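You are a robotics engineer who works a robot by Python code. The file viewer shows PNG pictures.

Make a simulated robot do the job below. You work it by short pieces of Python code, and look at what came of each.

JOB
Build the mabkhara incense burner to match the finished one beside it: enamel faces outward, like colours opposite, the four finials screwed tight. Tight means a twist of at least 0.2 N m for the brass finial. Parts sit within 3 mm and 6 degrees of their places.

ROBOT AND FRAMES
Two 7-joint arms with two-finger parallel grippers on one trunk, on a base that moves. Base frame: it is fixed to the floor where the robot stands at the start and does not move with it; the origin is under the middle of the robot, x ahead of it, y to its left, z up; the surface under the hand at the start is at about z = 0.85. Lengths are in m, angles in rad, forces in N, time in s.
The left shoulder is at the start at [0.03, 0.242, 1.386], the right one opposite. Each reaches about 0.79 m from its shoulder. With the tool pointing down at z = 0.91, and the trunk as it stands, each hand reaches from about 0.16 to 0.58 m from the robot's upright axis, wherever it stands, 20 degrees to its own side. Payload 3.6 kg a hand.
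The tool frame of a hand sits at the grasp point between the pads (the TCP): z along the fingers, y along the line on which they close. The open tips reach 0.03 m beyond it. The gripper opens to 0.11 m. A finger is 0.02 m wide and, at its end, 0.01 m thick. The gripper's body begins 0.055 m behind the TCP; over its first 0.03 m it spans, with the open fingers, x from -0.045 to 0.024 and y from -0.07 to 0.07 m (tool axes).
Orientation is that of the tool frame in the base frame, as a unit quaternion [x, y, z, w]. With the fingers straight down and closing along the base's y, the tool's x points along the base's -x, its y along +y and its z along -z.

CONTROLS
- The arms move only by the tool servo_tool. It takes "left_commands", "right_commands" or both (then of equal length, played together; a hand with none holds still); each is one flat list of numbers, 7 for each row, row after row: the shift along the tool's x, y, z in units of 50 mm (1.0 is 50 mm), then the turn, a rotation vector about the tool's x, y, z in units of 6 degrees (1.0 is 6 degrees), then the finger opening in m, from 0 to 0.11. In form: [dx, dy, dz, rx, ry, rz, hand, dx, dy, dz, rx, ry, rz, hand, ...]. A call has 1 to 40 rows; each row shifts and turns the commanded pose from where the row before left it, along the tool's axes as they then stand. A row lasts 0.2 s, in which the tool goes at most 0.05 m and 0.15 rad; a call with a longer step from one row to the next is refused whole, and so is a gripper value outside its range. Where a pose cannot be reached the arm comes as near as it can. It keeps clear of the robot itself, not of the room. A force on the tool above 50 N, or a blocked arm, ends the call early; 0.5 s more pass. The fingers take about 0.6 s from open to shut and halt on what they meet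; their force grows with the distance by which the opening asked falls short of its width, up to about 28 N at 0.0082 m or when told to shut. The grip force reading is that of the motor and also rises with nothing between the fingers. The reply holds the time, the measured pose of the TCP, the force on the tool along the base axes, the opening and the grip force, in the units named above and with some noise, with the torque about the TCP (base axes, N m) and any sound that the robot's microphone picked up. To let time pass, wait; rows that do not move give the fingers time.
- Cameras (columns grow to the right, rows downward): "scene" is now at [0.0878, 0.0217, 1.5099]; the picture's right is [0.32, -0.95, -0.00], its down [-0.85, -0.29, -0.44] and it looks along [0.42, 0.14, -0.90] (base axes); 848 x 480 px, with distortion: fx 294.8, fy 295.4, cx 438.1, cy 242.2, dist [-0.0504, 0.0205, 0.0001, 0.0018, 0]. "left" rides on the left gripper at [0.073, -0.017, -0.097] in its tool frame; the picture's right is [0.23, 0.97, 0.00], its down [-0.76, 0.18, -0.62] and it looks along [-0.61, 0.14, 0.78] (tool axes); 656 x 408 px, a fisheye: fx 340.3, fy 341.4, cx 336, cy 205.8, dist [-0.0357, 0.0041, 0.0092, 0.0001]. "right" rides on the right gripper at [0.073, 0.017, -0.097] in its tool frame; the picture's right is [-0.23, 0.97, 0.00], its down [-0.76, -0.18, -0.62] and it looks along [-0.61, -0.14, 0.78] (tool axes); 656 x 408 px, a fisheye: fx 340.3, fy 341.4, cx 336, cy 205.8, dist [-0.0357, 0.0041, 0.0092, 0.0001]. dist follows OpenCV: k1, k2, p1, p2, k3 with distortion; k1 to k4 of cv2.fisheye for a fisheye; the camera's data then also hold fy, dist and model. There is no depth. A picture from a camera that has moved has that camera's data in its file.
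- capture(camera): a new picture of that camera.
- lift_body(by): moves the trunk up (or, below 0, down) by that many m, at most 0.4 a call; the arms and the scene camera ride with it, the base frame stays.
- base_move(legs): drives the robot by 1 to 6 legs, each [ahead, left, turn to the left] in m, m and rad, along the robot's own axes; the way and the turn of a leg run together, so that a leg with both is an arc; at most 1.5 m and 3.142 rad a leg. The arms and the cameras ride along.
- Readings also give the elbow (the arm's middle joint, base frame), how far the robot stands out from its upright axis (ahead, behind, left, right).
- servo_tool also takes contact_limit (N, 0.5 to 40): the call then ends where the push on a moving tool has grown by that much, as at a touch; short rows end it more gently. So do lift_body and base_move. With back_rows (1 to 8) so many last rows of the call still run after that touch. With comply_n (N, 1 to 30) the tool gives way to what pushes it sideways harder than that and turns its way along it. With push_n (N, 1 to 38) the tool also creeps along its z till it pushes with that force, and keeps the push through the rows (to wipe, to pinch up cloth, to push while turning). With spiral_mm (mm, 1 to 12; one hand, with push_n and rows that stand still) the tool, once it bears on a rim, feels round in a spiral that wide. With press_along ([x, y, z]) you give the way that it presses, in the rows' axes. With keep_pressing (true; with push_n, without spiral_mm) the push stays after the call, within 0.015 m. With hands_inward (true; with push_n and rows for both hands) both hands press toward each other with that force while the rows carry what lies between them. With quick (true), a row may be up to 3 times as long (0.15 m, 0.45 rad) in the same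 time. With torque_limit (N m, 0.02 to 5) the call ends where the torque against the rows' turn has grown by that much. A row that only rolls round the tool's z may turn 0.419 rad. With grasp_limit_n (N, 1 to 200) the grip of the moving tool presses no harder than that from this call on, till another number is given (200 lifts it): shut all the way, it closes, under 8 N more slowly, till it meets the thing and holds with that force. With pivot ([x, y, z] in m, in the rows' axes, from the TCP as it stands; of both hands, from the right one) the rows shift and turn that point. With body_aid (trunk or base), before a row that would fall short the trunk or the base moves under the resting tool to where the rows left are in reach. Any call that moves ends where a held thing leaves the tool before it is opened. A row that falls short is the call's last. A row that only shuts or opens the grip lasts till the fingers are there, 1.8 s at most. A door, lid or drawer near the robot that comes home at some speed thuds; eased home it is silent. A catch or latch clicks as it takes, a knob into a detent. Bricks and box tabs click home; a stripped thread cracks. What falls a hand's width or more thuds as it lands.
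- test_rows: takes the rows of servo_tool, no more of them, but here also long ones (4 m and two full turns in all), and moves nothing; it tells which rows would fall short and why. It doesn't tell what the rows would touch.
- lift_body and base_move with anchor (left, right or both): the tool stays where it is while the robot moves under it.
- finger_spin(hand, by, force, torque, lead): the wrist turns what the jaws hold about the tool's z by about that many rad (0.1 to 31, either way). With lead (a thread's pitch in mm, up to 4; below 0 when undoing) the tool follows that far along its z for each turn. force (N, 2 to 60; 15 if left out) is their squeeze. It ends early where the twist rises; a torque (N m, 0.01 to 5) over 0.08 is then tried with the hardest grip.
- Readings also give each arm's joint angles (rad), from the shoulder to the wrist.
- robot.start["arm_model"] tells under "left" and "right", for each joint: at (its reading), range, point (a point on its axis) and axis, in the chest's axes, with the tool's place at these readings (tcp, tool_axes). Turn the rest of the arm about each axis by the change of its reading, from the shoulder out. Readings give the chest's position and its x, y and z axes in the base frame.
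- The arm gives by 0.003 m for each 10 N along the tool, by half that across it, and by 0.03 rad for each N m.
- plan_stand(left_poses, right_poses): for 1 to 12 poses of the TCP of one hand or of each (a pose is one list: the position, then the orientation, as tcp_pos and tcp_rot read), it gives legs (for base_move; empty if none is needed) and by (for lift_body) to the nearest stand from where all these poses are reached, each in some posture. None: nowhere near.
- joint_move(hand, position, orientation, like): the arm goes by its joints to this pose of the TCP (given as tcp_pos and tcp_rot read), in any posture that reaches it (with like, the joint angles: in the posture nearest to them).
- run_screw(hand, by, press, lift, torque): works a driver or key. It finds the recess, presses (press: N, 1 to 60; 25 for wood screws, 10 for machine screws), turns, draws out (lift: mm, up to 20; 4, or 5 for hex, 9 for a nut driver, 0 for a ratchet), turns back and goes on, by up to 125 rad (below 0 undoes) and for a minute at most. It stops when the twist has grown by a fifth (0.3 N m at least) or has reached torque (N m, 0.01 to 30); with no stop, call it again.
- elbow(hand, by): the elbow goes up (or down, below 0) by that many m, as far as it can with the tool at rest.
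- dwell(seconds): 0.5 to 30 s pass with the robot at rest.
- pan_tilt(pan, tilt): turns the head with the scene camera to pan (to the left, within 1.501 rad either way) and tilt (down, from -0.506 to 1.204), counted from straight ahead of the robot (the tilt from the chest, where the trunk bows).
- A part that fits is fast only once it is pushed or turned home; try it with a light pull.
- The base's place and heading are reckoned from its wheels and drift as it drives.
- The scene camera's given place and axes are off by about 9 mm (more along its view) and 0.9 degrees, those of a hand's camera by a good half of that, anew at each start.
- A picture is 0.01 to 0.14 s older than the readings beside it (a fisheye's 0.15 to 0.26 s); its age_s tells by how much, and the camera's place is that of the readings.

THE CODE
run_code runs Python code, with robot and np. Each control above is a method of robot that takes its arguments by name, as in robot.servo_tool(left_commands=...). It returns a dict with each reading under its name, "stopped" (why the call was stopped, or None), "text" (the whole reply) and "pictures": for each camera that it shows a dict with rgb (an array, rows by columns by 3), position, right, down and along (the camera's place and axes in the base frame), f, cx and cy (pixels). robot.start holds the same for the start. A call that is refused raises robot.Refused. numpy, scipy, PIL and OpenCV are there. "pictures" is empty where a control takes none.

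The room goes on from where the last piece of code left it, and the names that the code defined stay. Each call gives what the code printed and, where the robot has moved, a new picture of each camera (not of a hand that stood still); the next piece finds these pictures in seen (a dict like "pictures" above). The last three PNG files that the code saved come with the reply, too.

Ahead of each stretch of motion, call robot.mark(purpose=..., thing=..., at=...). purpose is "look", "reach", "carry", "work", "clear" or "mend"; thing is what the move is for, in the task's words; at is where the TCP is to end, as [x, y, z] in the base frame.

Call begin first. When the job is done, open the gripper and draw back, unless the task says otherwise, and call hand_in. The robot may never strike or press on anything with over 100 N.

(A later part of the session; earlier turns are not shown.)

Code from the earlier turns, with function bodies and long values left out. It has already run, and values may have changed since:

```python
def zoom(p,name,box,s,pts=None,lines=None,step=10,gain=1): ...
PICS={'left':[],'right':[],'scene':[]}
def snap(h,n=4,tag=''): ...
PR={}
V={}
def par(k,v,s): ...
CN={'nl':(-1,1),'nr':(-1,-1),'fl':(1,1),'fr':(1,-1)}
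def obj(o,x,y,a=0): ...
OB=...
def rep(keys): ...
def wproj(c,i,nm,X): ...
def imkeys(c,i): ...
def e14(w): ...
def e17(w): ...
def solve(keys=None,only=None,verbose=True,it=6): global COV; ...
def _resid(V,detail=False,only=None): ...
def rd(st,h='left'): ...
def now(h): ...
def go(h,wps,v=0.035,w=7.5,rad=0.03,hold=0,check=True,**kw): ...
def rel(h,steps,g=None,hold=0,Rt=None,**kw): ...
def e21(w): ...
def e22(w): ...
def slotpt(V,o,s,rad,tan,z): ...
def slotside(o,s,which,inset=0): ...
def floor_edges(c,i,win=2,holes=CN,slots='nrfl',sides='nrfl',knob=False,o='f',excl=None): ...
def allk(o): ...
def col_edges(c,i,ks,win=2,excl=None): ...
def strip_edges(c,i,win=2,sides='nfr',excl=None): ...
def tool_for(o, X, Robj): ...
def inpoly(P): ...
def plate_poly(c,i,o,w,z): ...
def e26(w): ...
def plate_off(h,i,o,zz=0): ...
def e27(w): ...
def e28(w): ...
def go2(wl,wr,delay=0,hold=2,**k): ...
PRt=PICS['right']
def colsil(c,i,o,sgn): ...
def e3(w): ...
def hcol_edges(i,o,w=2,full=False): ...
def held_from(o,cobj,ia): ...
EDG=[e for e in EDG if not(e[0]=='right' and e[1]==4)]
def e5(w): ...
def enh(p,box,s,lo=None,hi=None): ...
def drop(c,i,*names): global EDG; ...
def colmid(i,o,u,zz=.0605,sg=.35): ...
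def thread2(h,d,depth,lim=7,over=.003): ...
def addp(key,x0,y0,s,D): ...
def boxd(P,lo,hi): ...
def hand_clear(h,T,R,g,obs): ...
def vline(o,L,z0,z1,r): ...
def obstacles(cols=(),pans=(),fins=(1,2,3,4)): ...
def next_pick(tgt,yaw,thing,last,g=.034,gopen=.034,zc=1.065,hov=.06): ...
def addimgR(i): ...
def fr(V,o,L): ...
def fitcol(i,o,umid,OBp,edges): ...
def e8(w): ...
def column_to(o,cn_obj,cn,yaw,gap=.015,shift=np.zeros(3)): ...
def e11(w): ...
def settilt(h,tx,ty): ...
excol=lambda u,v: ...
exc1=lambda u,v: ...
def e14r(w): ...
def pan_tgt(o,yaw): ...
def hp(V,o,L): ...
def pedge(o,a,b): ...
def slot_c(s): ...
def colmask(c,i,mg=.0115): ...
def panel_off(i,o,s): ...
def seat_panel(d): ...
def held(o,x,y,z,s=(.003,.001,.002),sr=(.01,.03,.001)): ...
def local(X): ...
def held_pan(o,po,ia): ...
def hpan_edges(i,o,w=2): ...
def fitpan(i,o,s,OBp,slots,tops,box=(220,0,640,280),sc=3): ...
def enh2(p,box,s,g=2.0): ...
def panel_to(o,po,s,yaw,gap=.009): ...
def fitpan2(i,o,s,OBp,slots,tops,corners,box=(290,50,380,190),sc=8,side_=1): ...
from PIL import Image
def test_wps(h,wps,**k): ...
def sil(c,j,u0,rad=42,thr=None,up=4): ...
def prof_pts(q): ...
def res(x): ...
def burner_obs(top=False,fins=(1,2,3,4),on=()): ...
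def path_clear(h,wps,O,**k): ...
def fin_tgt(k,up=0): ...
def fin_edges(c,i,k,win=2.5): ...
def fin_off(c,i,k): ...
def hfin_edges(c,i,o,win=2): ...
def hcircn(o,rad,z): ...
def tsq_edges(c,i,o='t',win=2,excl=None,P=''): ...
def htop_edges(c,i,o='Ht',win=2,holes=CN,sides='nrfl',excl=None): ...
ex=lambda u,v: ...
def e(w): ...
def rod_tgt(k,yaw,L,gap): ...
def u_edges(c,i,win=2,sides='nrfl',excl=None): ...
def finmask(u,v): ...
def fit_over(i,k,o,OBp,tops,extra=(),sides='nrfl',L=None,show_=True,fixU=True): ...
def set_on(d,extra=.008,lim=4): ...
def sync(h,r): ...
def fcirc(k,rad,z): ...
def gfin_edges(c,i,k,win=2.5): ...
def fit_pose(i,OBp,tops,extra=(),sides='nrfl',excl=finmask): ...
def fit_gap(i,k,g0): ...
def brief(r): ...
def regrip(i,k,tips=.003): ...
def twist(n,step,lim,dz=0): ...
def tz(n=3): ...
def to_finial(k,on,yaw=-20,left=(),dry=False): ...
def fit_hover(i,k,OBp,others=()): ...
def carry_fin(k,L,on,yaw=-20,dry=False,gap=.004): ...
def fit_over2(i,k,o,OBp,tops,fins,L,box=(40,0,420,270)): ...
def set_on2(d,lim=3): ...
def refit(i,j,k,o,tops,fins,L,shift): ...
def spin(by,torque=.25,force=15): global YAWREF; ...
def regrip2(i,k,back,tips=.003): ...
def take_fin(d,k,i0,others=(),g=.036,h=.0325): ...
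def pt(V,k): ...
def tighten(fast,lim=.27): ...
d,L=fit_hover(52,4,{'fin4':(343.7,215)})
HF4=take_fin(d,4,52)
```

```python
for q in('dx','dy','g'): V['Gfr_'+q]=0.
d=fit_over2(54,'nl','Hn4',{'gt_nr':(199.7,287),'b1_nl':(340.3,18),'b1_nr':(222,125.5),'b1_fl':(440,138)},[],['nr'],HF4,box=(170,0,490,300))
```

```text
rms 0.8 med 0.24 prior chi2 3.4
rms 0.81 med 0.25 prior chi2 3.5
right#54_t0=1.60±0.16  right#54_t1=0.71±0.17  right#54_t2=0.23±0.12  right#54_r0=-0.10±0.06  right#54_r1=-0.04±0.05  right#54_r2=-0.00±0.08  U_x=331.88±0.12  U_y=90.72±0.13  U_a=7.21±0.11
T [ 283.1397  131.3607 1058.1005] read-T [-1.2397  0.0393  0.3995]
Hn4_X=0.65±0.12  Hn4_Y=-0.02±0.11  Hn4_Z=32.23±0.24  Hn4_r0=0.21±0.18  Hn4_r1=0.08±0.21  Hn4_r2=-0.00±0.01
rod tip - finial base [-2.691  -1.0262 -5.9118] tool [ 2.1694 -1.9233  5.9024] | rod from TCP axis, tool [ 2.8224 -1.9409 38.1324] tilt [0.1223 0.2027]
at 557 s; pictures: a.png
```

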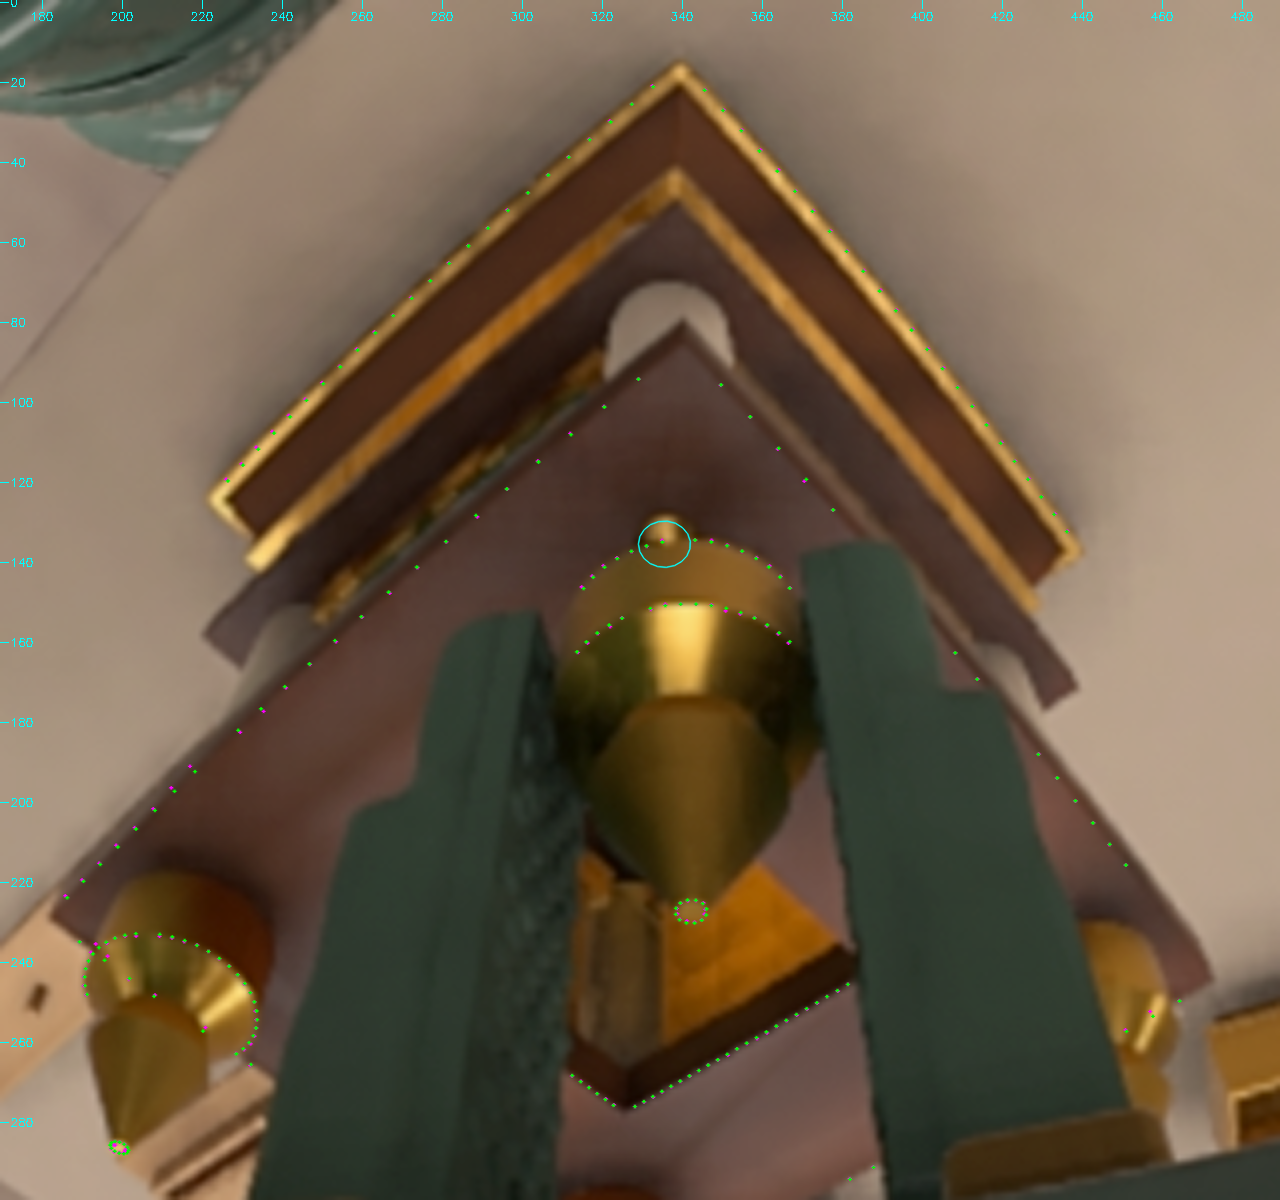

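```python
i=set_on2(d)
d2=refit(i,54,'nl','Hn4',[],['nr'],HF4,d+[0,0,-.0098])
```

```text
t 559.1 stop stopped in row 8 (right hand): the force on the tool changed by as much as was asked; the commanded pose now lies on the row's line, as far along as the tool got | pos [0.2802, 0.1302, 1.0431] F [0.7, 0.3, -0.5] T [0.02, -0.02, 0.01] w 0.0248 gf 27.5 j7 -1.405
    ["right joints allow a turn about the tool's z of: [4.712, -1.745]", "stopped in row 8 (right hand): the force on the tool changed by as much as was asked; the commanded pose now lies on the row's line, as far along as the tool got"]
moved [ -1.7  -1.2 -15.4] base below tip 9.488192922262328
right 55 fin on rod camTCP [0.2804 0.1294 1.0411] read-cam mm [-0.1539  0.7697  2.0435] yaw -20.37 tilt [0.1472 0.2842]
rms 1.64 med 0.73 prior chi2 17.4
rms 1.57 med 0.55 prior chi2 24.5
right#55_t0=1.81±0.14  right#55_t1=-0.88±0.15  right#55_t2=-0.50±0.12  right#55_r0=-0.06±0.06  right#55_r1=0.33±0.05  right#55_r2=-0.13±0.08  U_x=330.12±0.11  U_y=90.42±0.12  U_a=7.30±0.11
T [ 282.1613  128.5488 1040.5607] read-T [-1.9613  1.6512  2.5393]
Hn4_X=0.75±0.12  Hn4_Y=0.05±0.12  Hn4_Z=32.15±0.24  Hn4_r0=0.14±0.19  Hn4_r1=0.07±0.21  Hn4_r2=-0.00±0.01
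rod tip - finial base [-1.4717  1.671  11.543 ] tool [  2.0144   1.0796 -11.5315] | rod from TCP axis, tool [ 2.7676  1.131  20.6177] tilt [-0.1831  0.2277]
gap to plate 1.9164864191272124
at 559 s; pictures: scene, right, a.png
```

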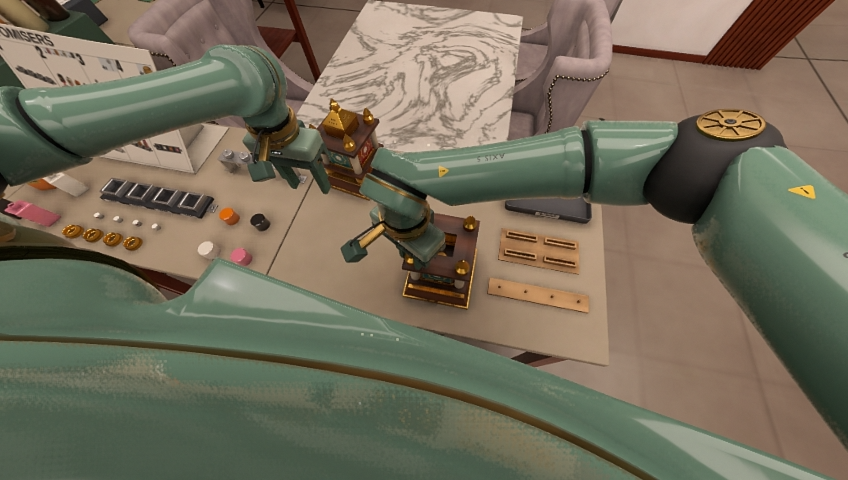

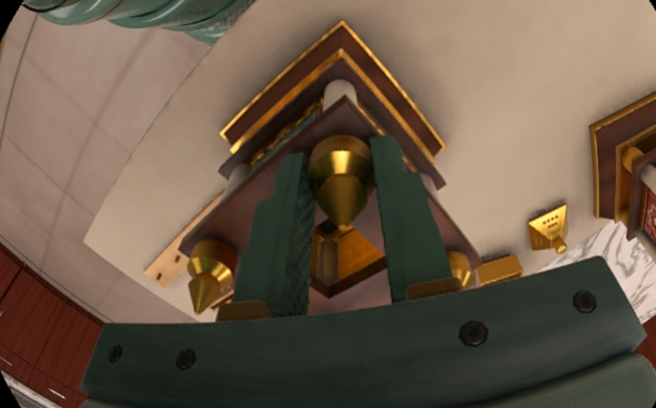

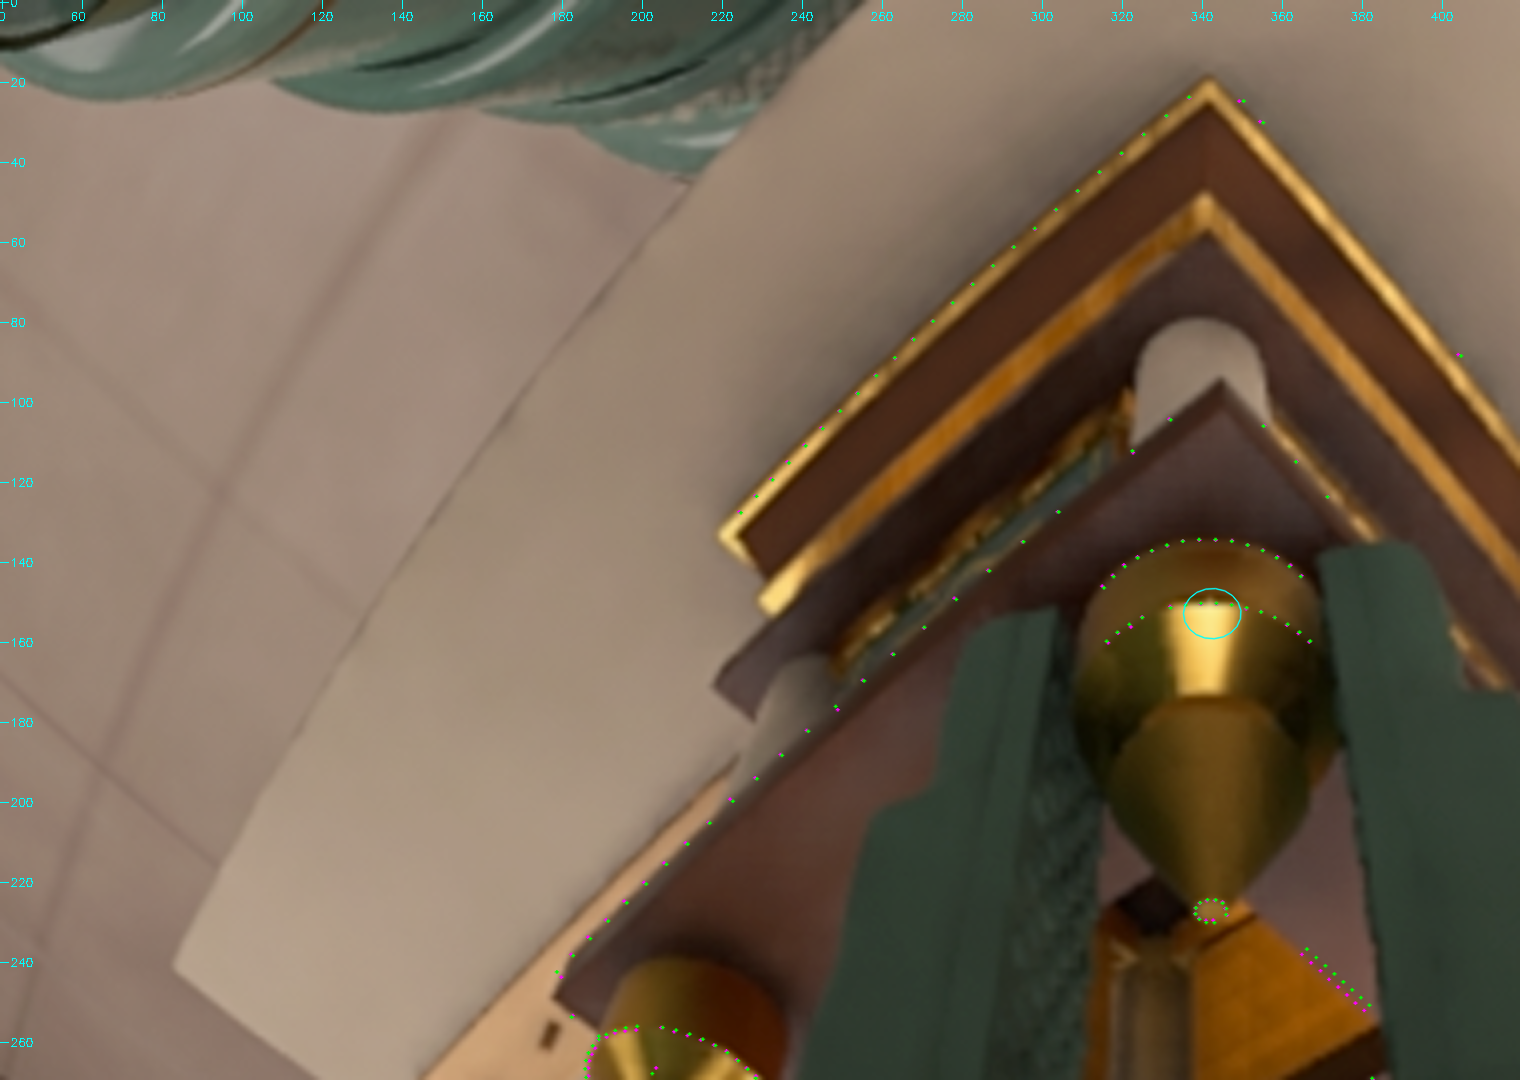

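```python
V['U_x'],V['U_y'],V['U_a']=.33195,.0903,np.radians(7.25)
EDG[:]=[e for e in EDG if not(e[0]=='right' and e[1]==55)]
d2=fit_over2(55,'nl','Hn4',{'gt_nr':(197,313),'b1_nl':(341.7,21),'b1_nr':(219,133.5),'b1_fl':(446,147),'U_nl':(345,99.5),'U_nr':(178,249)} if False else {'gt_nr':(197,313),'b1_nl':(341.7,21),'b1_nr':(219,133.5),'b1_fl':(446,147)},[],['nr'],HF4,box=(160,0,500,330))
print('gap',(V['rh']-d2[2]-V['Uz']-V['tt'])*1000)
```

```text
rms 0.88 med 0.25 prior chi2 1.9
rms 0.88 med 0.25 prior chi2 2.3
right#55_t0=0.11±0.15  right#55_t1=1.19±0.16  right#55_t2=1.56±0.11  right#55_r0=-0.05±0.06  right#55_r1=-0.04±0.05  right#55_r2=-0.04±0.08  U_x=331.83±0.11  U_y=90.54±0.13  U_a=7.28±0.11
T [ 280.459   130.6222 1042.6175] read-T [-0.259  -0.4222  0.4825]
Hn4_X=0.75±0.12  Hn4_Y=0.05±0.12  Hn4_Z=32.15±0.24  Hn4_r0=0.14±0.19  Hn4_r1=0.07±0.21  Hn4_r2=-0.00±0.01
rod tip - finial base [ 0.0241 -0.4031  9.4906] tool [-0.1787 -0.3229 -9.492 ] | rod from TCP axis, tool [ 0.5745 -0.2715 22.6572] tilt [0.1858 0.2308]
gap 3.968884875332075
at 559 s; pictures: a.png
```

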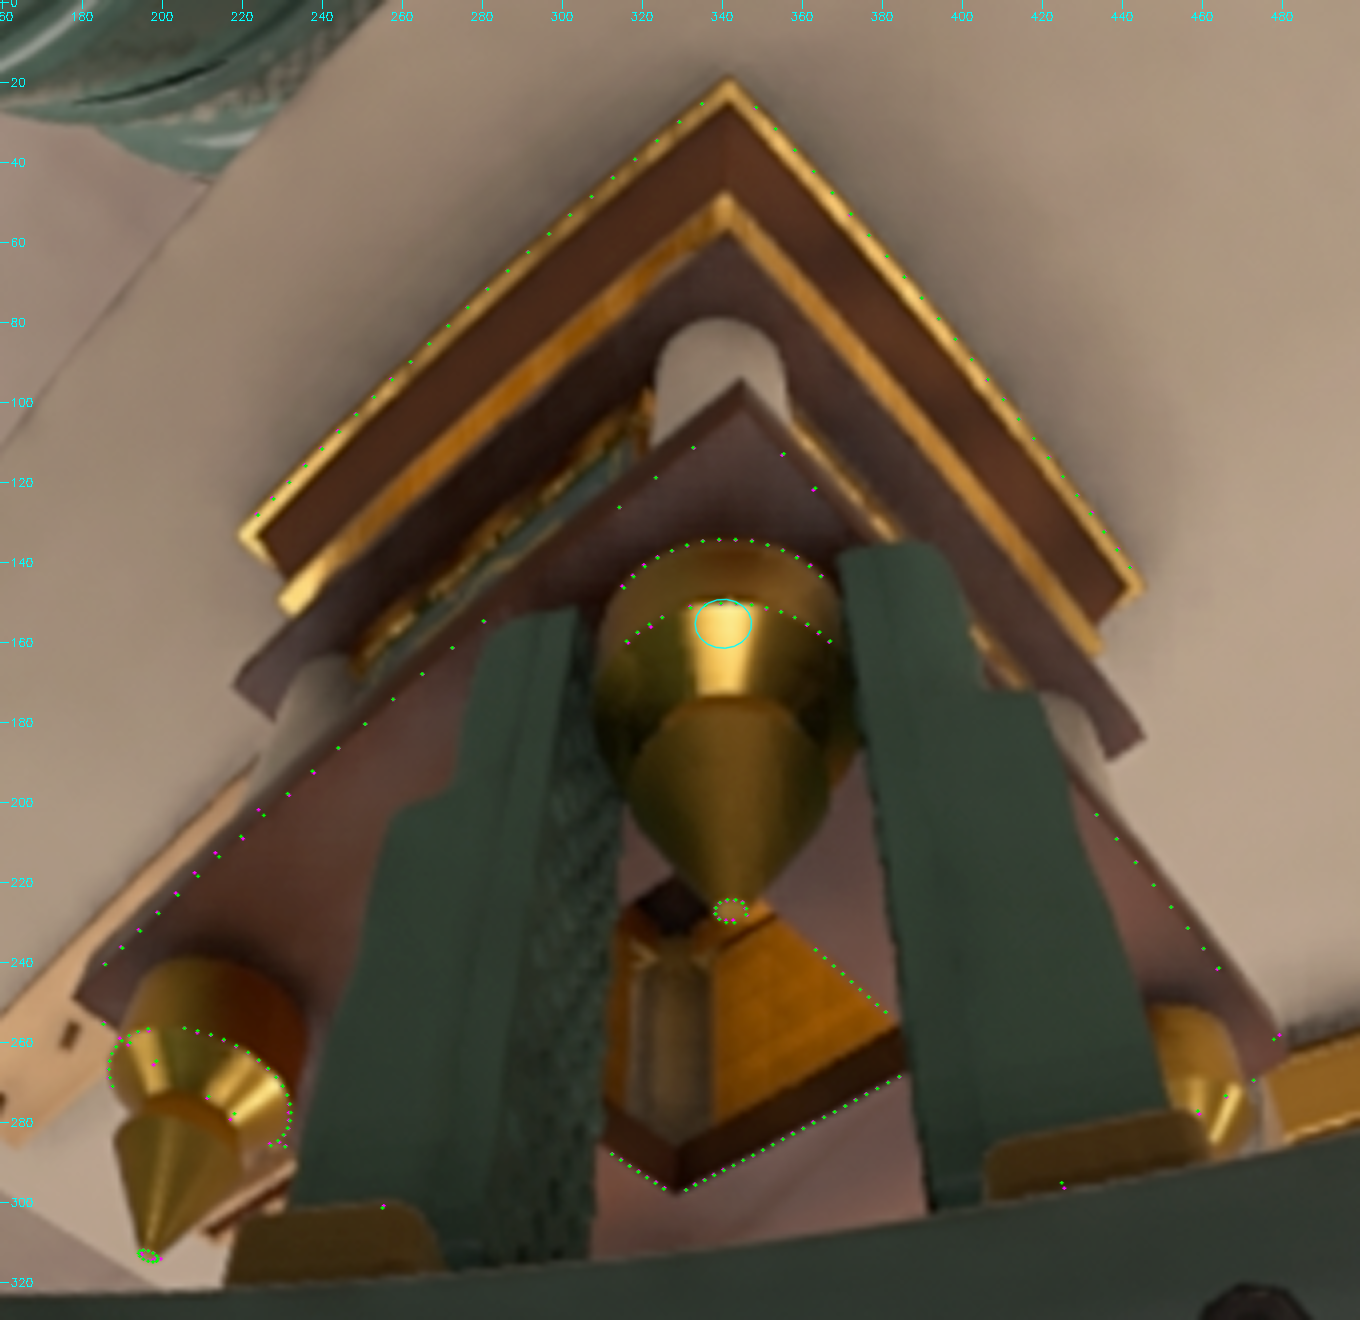

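```python
i=spin(31,torque=.24)
```

```text
t: 625.8
right_tcp_pos: [0.2792, 0.1302, 1.0393]
right_tcp_rot: [-0.697, 0.717, -0.005, 0.001]
right_contact_force: [-1.1, 0.0, 0.5]
right_mean force: [-0.8, 0.08, -0.82]
right_ft_torque: [0.01, 0.0, -0.01]
right_gripper_width: 0.039
right_gripper_force: 0.1
right_joint angles: [1.264, -0.197, -1.768, 1.538, -2.44, 1.738, 2.854]
fingers rolled: 23.213
strokes: 8
yaw -271.6193475597708 j7 2.854 pos [0.2792 0.1302 1.0393] w 0.039 tilt [ 0.4816 -0.331 ]
right 56 spun camTCP [0.2783 0.1303 1.0387] read-cam mm [ 0.8755 -0.0681  0.5761] yaw 88.44 tilt [ 0.4924 -0.2725]
at 626 s; pictures: scene, right, b.png
```

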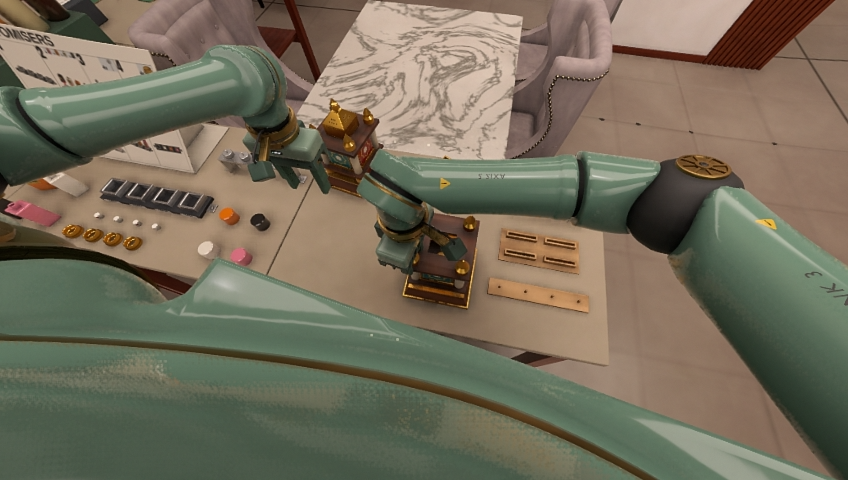

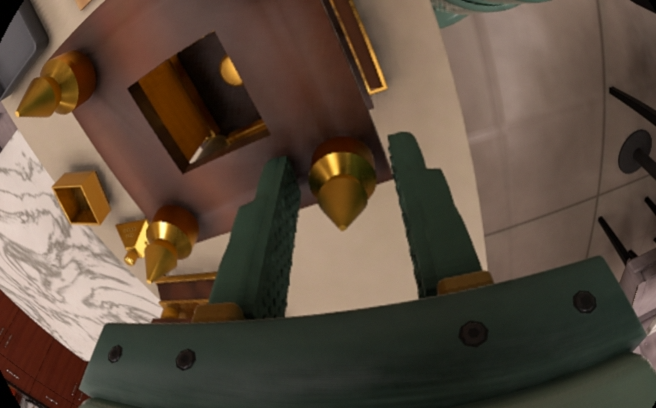

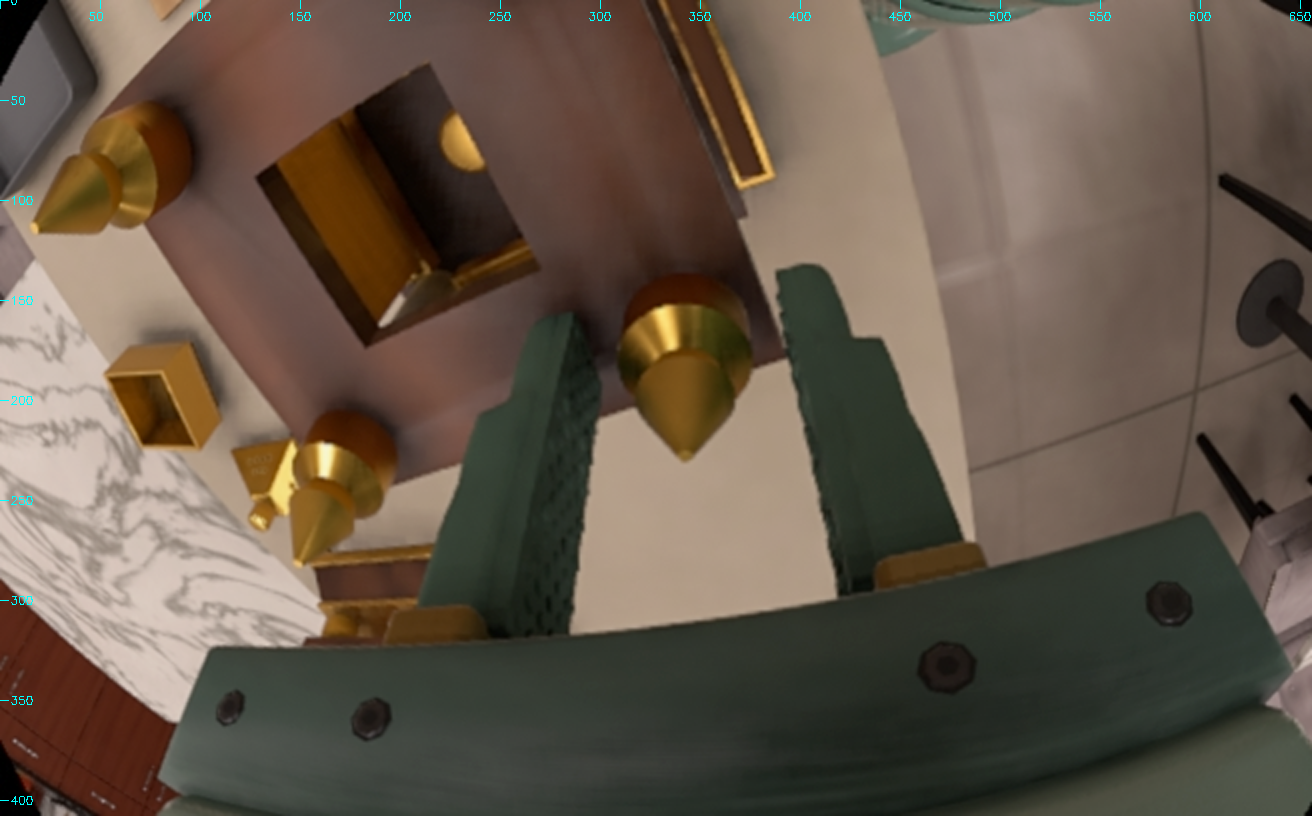

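```python
fit_pose(56,{'gt_fr':(17.7,113.7),'gt_fl':(149,281),'b1_nl':(387,89.5)},[])
fit_gap(56,'nl',.0003)
assert -.0004<V['Gnl_g']<.0009
i=spin(6.3,torque=.24,force=28)
```

```text
rms 0.79 med 0.3 prior chi2 3.2
right#56_t0=1.29±0.07  right#56_t1=0.82±0.10  right#56_t2=0.94±0.14  right#56_r0=0.07±0.07  right#56_r1=-0.09±0.08  right#56_r2=-0.12±0.06
T [ 279.6189  131.0885 1039.6609] read-T [-0.4189 -0.8885 -0.3609]
Gnl_dx=-0.22±0.07  Gnl_dy=0.42±0.13  Gnl_g=0.47±0.19
rod from TCP axis, tool [ 0.3566 -0.092  19.7057] tips over plate 3.1619947301687166
t: 647.0
right_tcp_pos: [0.2788, 0.1301, 1.0403]
right_tcp_rot: [0.982, -0.189, 0.004, 0.006]
right_contact_force: [0.5, -0.1, 0.5]
right_mean force: [0.28, 0.0, 0.08]
right_ft_torque: [-0.02, 0.04, 0.03]
right_gripper_width: 0.0386
right_gripper_force: 0.0
right_joint angles: [1.433, -0.251, -1.923, 1.527, -2.169, 1.511, 1.773]
fingers rolled: 2.321
strokes: 3
stopped: the twist at the wrist rose to the torque asked for
yaw -201.7913449086662 j7 1.773 pos [0.2788 0.1301 1.0403] w 0.0386 tilt [ 0.3201 -0.7617]
right 57 spun camTCP [0.2779 0.1299 1.0388] read-cam mm [0.9291 0.2114 1.4964] yaw 158.23 tilt [ 0.3222 -0.7476]
at 647 s; pictures: scene, right, b.png
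```

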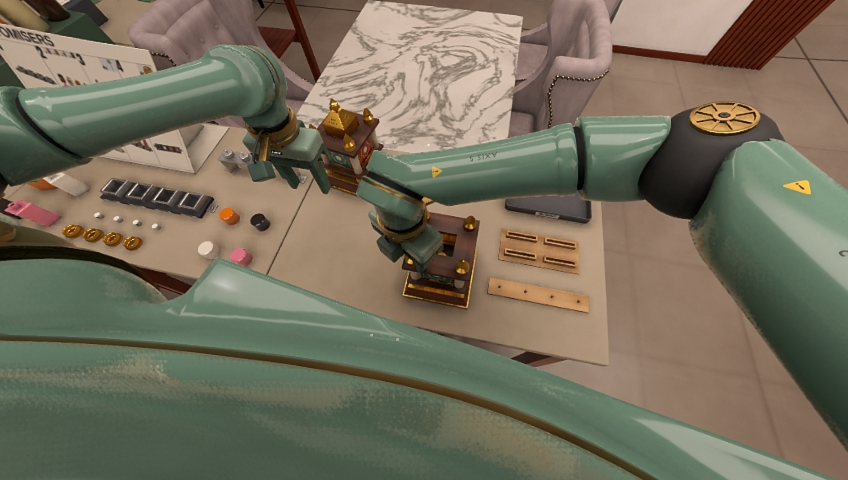

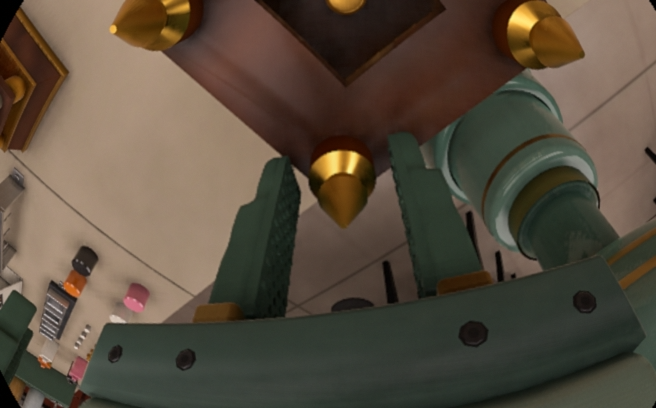

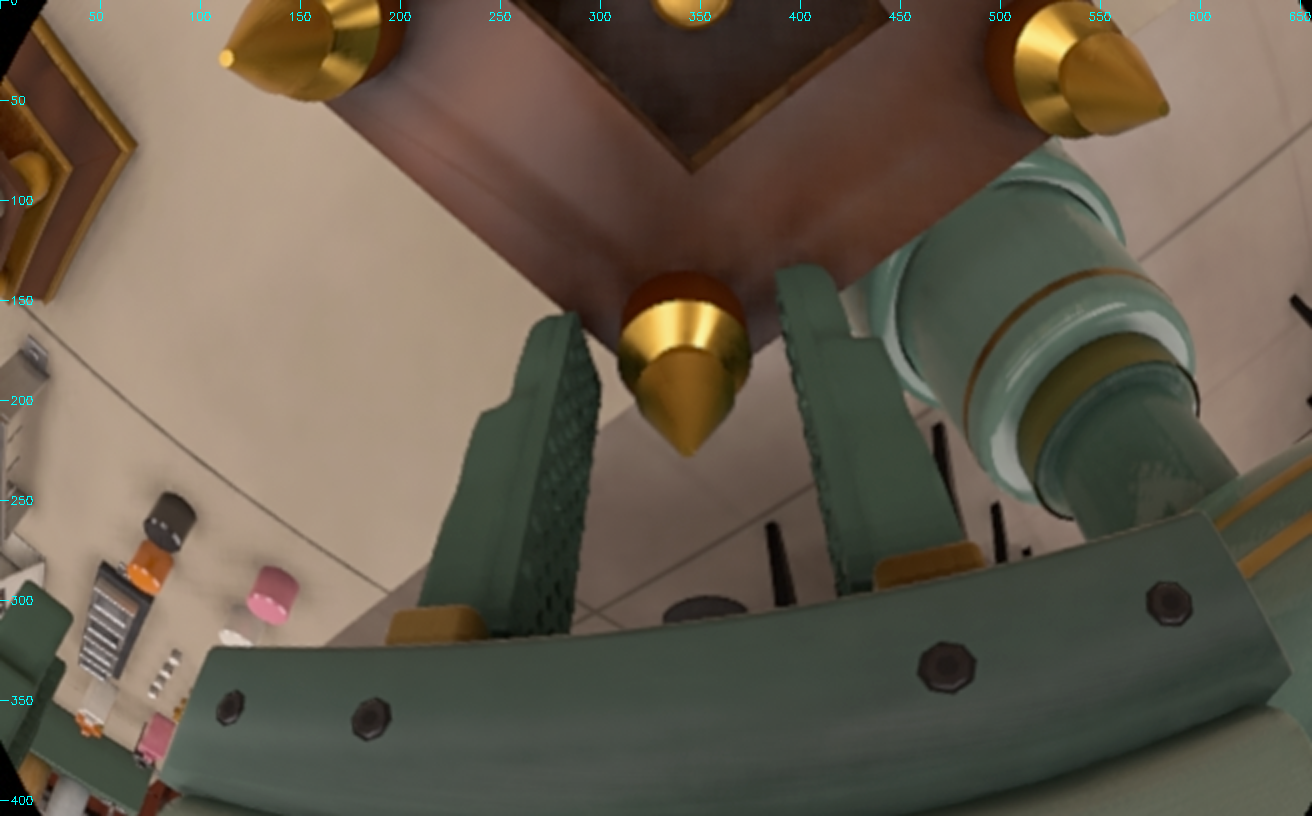

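```python
fit_pose(57,{'gt_fl':(113,29.3),'gt_nr':(582,54)},[])
fit_gap(57,'nl',.0)
r=regrip2(57,'nl',0)
r=twist(6,.045,.45)
```

```text
rms 0.96 med 0.15 prior chi2 5.2
right#57_t0=1.25±0.10  right#57_t1=1.61±0.10  right#57_t2=0.99±0.15  right#57_r0=0.02±0.09  right#57_r1=0.18±0.10  right#57_r2=-0.09±0.07
T [ 279.1171  131.5035 1039.7919] read-T [-0.3171 -1.4035  0.5081]
Gnl_dx=-0.22±0.11  Gnl_dy=0.29±0.10  Gnl_g=0.48±0.21
rod from TCP axis, tool [ 0.9029  0.2772 19.8444] tips over plate 3.293007383238523
shift [ 0.7823 -0.844  -0.0532]
t 648.0 stop None | pos [0.2812, 0.1306, 1.0385] F [-0.7, -0.9, 0.6] T [0.05, -0.04, 0.03] w 0.0248 gf 27.6 j7 1.772
    ['left_mean force: [0.27, 0.3, 0.2]', 'right_mean force: [-0.04, -0.21, 0.08]', "right joints allow a turn about the tool's z of: [1.571, -4.887]"]
yaw -216.72497113156604 j7 2.012 pos [0.2811 0.1303 1.0385] w 0.0248 tilt [-0.0361 -0.1088]
turned deg 14.869738184460346
t 650.5 stop None | pos [0.2811, 0.1303, 1.0385] F [-2.2, -1.4, 0.2] T [0.0, 0.0, 0.24] w 0.0248 gf 27.8 j7 2.012
    ['left_mean force: [-0.22, -0.23, -0.36]', 'right_mean force: [-1.36, -1.2, 0.0]', "right joints allow a turn about the tool's z of: [1.396, -5.061]"]
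at 651 s; pictures: scene, right
```

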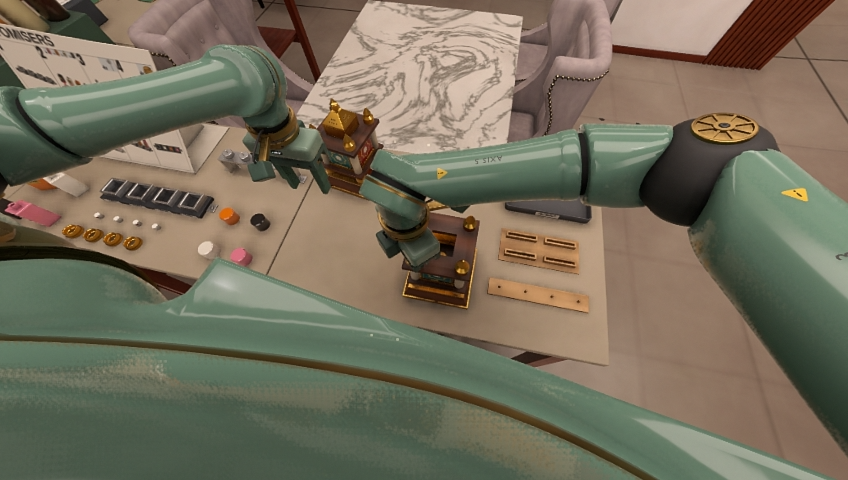

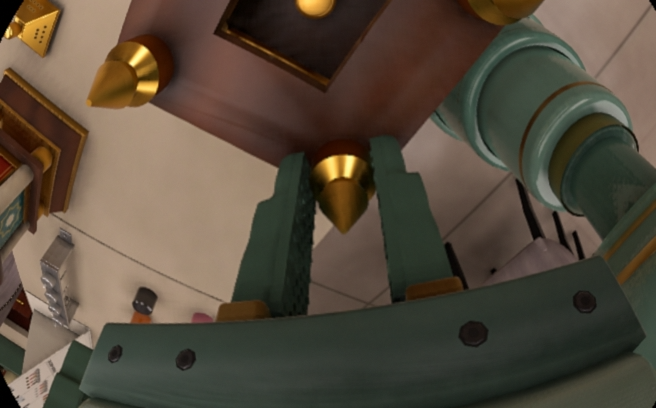

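```python
p=snap('right',6,tag='fin4 tight');i=len(PRt)-1
V['U_x'],V['U_y'],V['U_a']=.33198,.0902,np.radians(7.25)
for k in CN:
    for n,s in(('dx',.0002),('dy',.0002),('g',.002)): V.pop(f'G{k}_{n}',0);par(f'G{k}_{n}',0.,s)
fit_pose(i,{'gt_fl':(89.5,102.5)},[])
vis={45:['nr','fl'],49:['nr','fl'],51:['nr','fl','fr'],56:['fl','fr'],57:['fl','nr','nl'],58:['fl','nl','nr']}
fit_pose(45,{'rt_nl':(522.5,227),'b1_fl':(298,91.5)},['nl'])
for j,ks in vis.items():
    EDG[:]=[e for e in EDG if not(e[0]=='right' and e[1]==j and e[2].startswith('G'))]
    OB[('right',j)]={k:v for k,v in OB[('right',j)].items() if not k.startswith('gt_')} or {'b1_nl':tuple(wproj('right',j,'w',np.array([pt(V,'b1_nl')]))[0])}
ks=[f'G{k}_{n}' for k in CN for n in('dx','dy','g')]+['U_x','U_y','U_a']+sum([imkeys('right',j) for j in vis],[])
for q in('U_x','U_y','U_a'): PR[q]=(V[q],.0003 if q!='U_a' else .003)
for w in (3,2):
    for j,kk in vis.items():
        for k in kk: gfin_edges('right',j,k,w)
    solve(ks,only={('right',j) for j in vis})
rep([f'G{k}_g' for k in CN]+['U_x','U_y','U_a'])
ims=[]
for j in (27,34,42,44,45,48,49,51,56):
    pass
def crop(c,j,X,half=45,s=5,lines=None):
    u=wproj(c,j,'w',np.array([X]))[0].round().astype(int);x0=int(np.clip(u[0]-half,0,656-2*half));y0=int(np.clip(u[1]-half,0,408-2*half))
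    zoom(PICS[c][j],'t.png',(x0,y0,x0+2*half,y0+2*half),s,step=10,gain=1.2,lines=lines);return np.array(Image.open('t.png'))
B=np.array([.59,.165,.87])
Image.fromarray(np.vstack([np.hstack([crop('right',j,B,50,6) for j in js]) for js in((28,42,44),(49,45,56))])).save('a.png')
```

```text
right 58 fin4 tight camTCP [0.2796 0.1295 1.0377] read-cam mm [1.5177 0.8477 0.8051] yaw 143.21 tilt [ 0.0706 -0.0457]
rms 0.4 med 0.16 prior chi2 3.2
right#58_t0=1.09±0.08  right#58_t1=0.78±0.12  right#58_t2=1.61±0.11  right#58_r0=-0.00±0.10  right#58_r1=0.13±0.08  right#58_r2=-0.04±0.07
T [ 280.6741  130.2276 1039.3082] read-T [ 0.4259  0.0724 -0.8082]
rms 0.81 med 0.41 prior chi2 1.7
right#45_t0=1.30±0.08  right#45_t1=0.27±0.09  right#45_t2=1.05±0.14  right#45_r0=-0.03±0.07  right#45_r1=0.08±0.08  right#45_r2=-0.00±0.06
T [ 370.8122  142.3808 1039.6505] read-T [-1.0122  0.0192 -0.2505]
rms 0.89 med 0.28 prior chi2 19.5
rms 0.73 med 0.28 prior chi2 20.0
Gnl_g=0.13±0.17  Gnr_g=0.59±0.09  Gfl_g=0.46±0.08  Gfr_g=0.16±0.11  U_x=332.18±0.08  U_y=90.18±0.07  U_a=7.22±0.05
at 651 s; pictures: t.png, a.png
```

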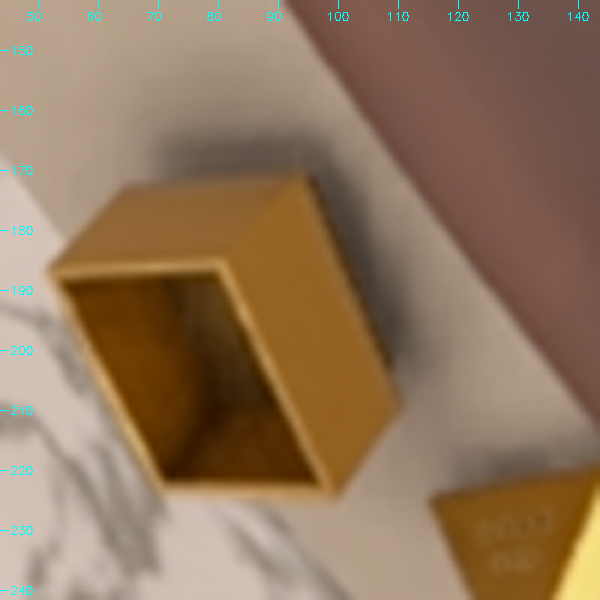

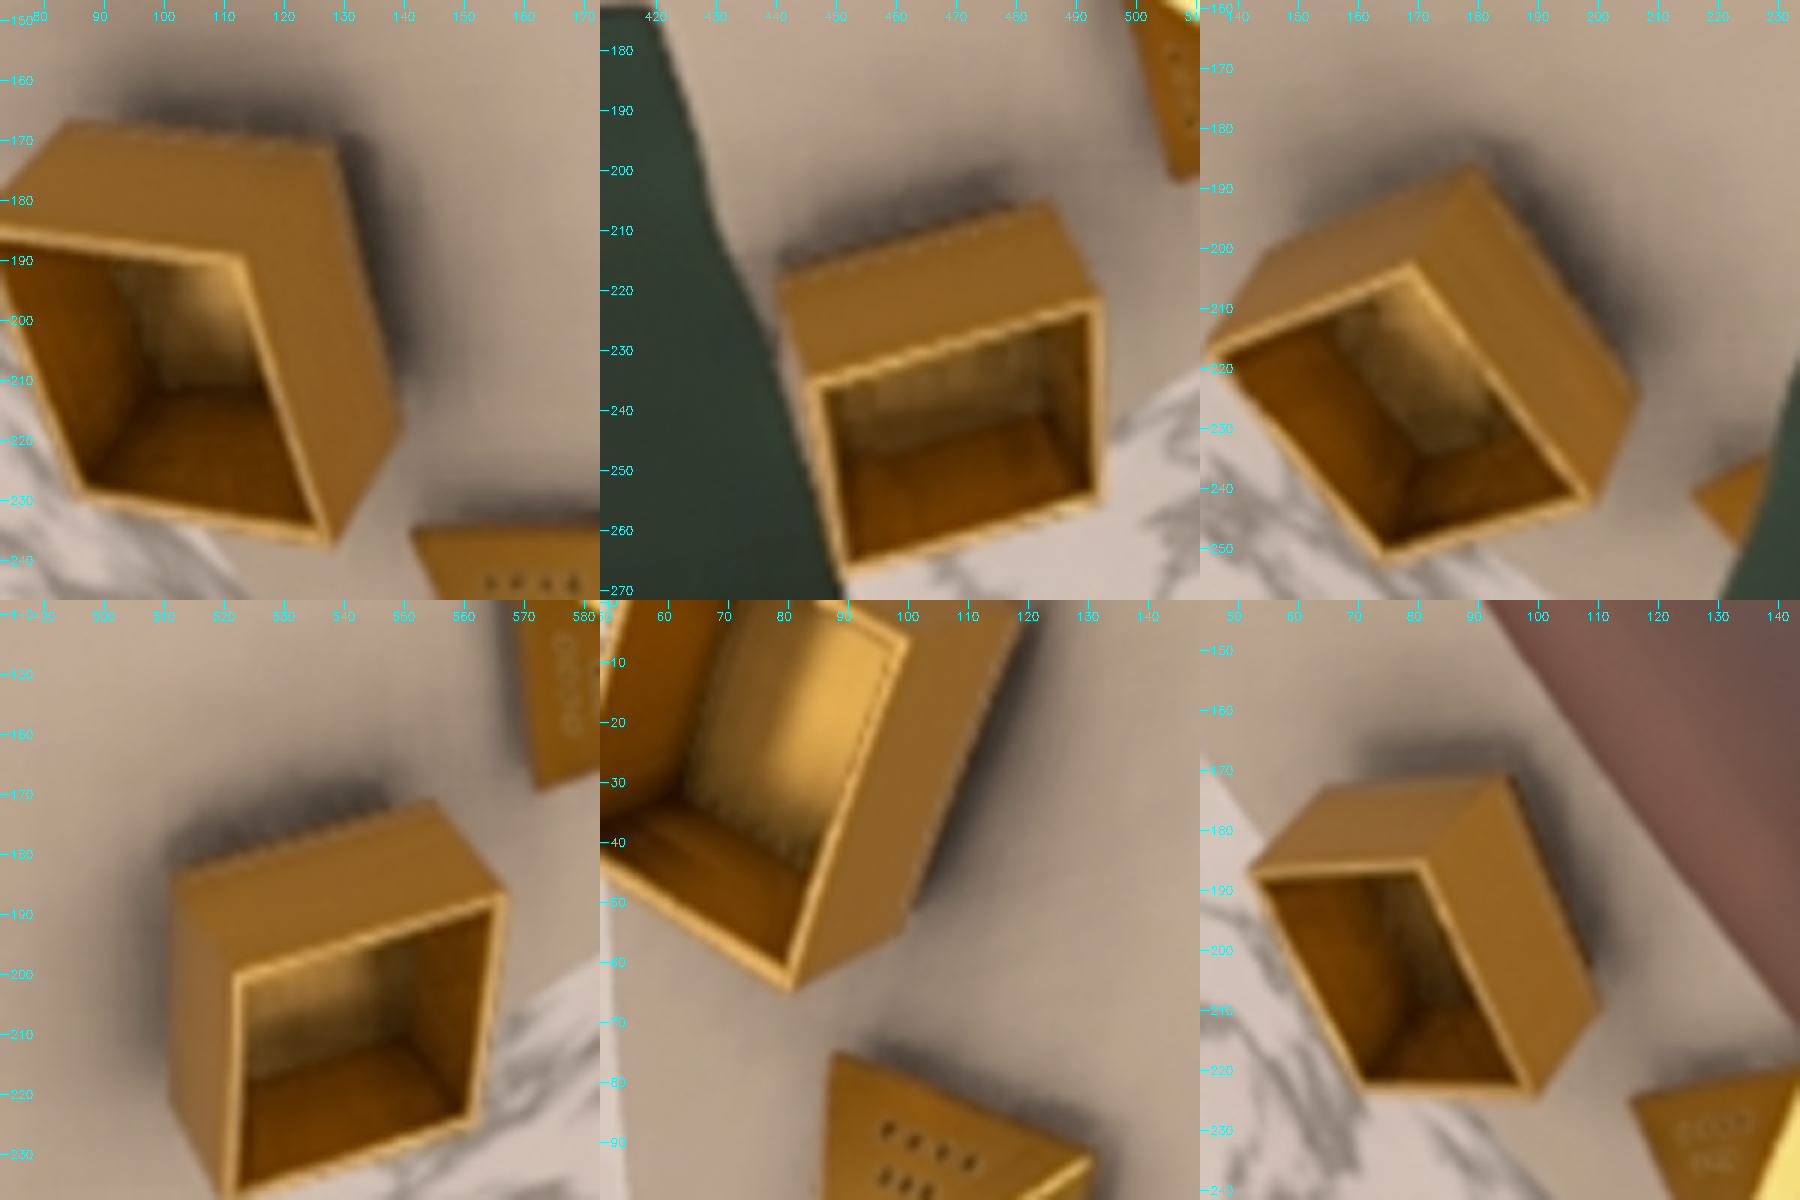

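```python
_pt5=pt
def pt(V,k):
    if k.startswith('wt_'): s=CN[k[3:]];return fr(V,'bowl',[s[0]*V['bw'],s[1]*V['bw'],V['bt']])[0]
    if k.startswith('wb_'): s=CN[k[3:]];return fr(V,'bowl',[s[0]*V['bw0'],s[1]*V['bw0'],V['bb']])[0]
    return _pt5(V,k)
par('bw',.028,.005);par('bw0',.028,.005);par('bt',.04,.02);par('bb',.008,.01);obj('bowl',.59,.165,-10)
OB[('right',42)].update({'wt_nr':(445,235.2),'wt_nl':(494.5,221.2),'wt_fl':(494.5,255.3),'wt_fr':(451.2,268),'wb_nr':(440.3,218.3),'wb_nl':(486,205.2)})
OB[('right',44)].update({'wt_nr':(169,202.7),'wt_fr':(134.8,216.8),'wt_nl':(199.5,242.3),'wt_fl':(164.5,252.5),'wb_nr':(179.7,185.7),'wb_nl':(207.2,224.8),'wb_fr':(145,200)})
OB[('right',49)].update({'wt_nr':(521.5,199.7),'wt_nl':(567.3,185.7),'wt_fl':(562.2,225),'wb_nr':(511,184),'wb_nl':(554.7,170.7),'wb_fr':(511,221.3)})
OB[('right',56)].update({'wt_nr':(80.7,184.7),'wt_fr':(52,186.3),'wt_nl':(99.7,224.7),'wt_fl':(70.5,224),'wb_nr':(94.5,170.7),'wb_nl':(110.3,209.7)})
OB[('right',39)].update({'wt_nl':(16.5,91.5),'wt_nr':(27.5,50),'wb_nr':(48,40.5),'wb_nl':(34,81)}) if False else None
BK=['bowl_x','bowl_y','bowl_a','bw','bw0','bt','bb']
solve(BK,only={('right',j) for j in(42,44,49,56)});rep(BK)
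Lc=np.array([V['lid_x'],V['lid_y'],.875])
Image.fromarray(np.vstack([np.hstack([crop('right',j,Lc,40,7) for j in js]) for js in((28,42,49),(45,54,56))])).save('a.png')
Mc=np.array([V['m_x'],V['m_y'],1.035])
Image.fromarray(np.hstack([crop('right',45,Mc,65,6),crop('right',43,Mc+[0,-.03,-.05],65,6)])).save('b.png')
```

```text
rms 0.8 med 0.37 prior chi2 0.3
bowl_x=613.04±0.94  bowl_y=164.70±0.24  bowl_a=-14.13±0.25  bw=28.76±0.18  bw0=28.63±0.21  bt=38.73±0.77  bb=9.89±0.90
at 651 s; pictures: a.png, t.png, b.png
```

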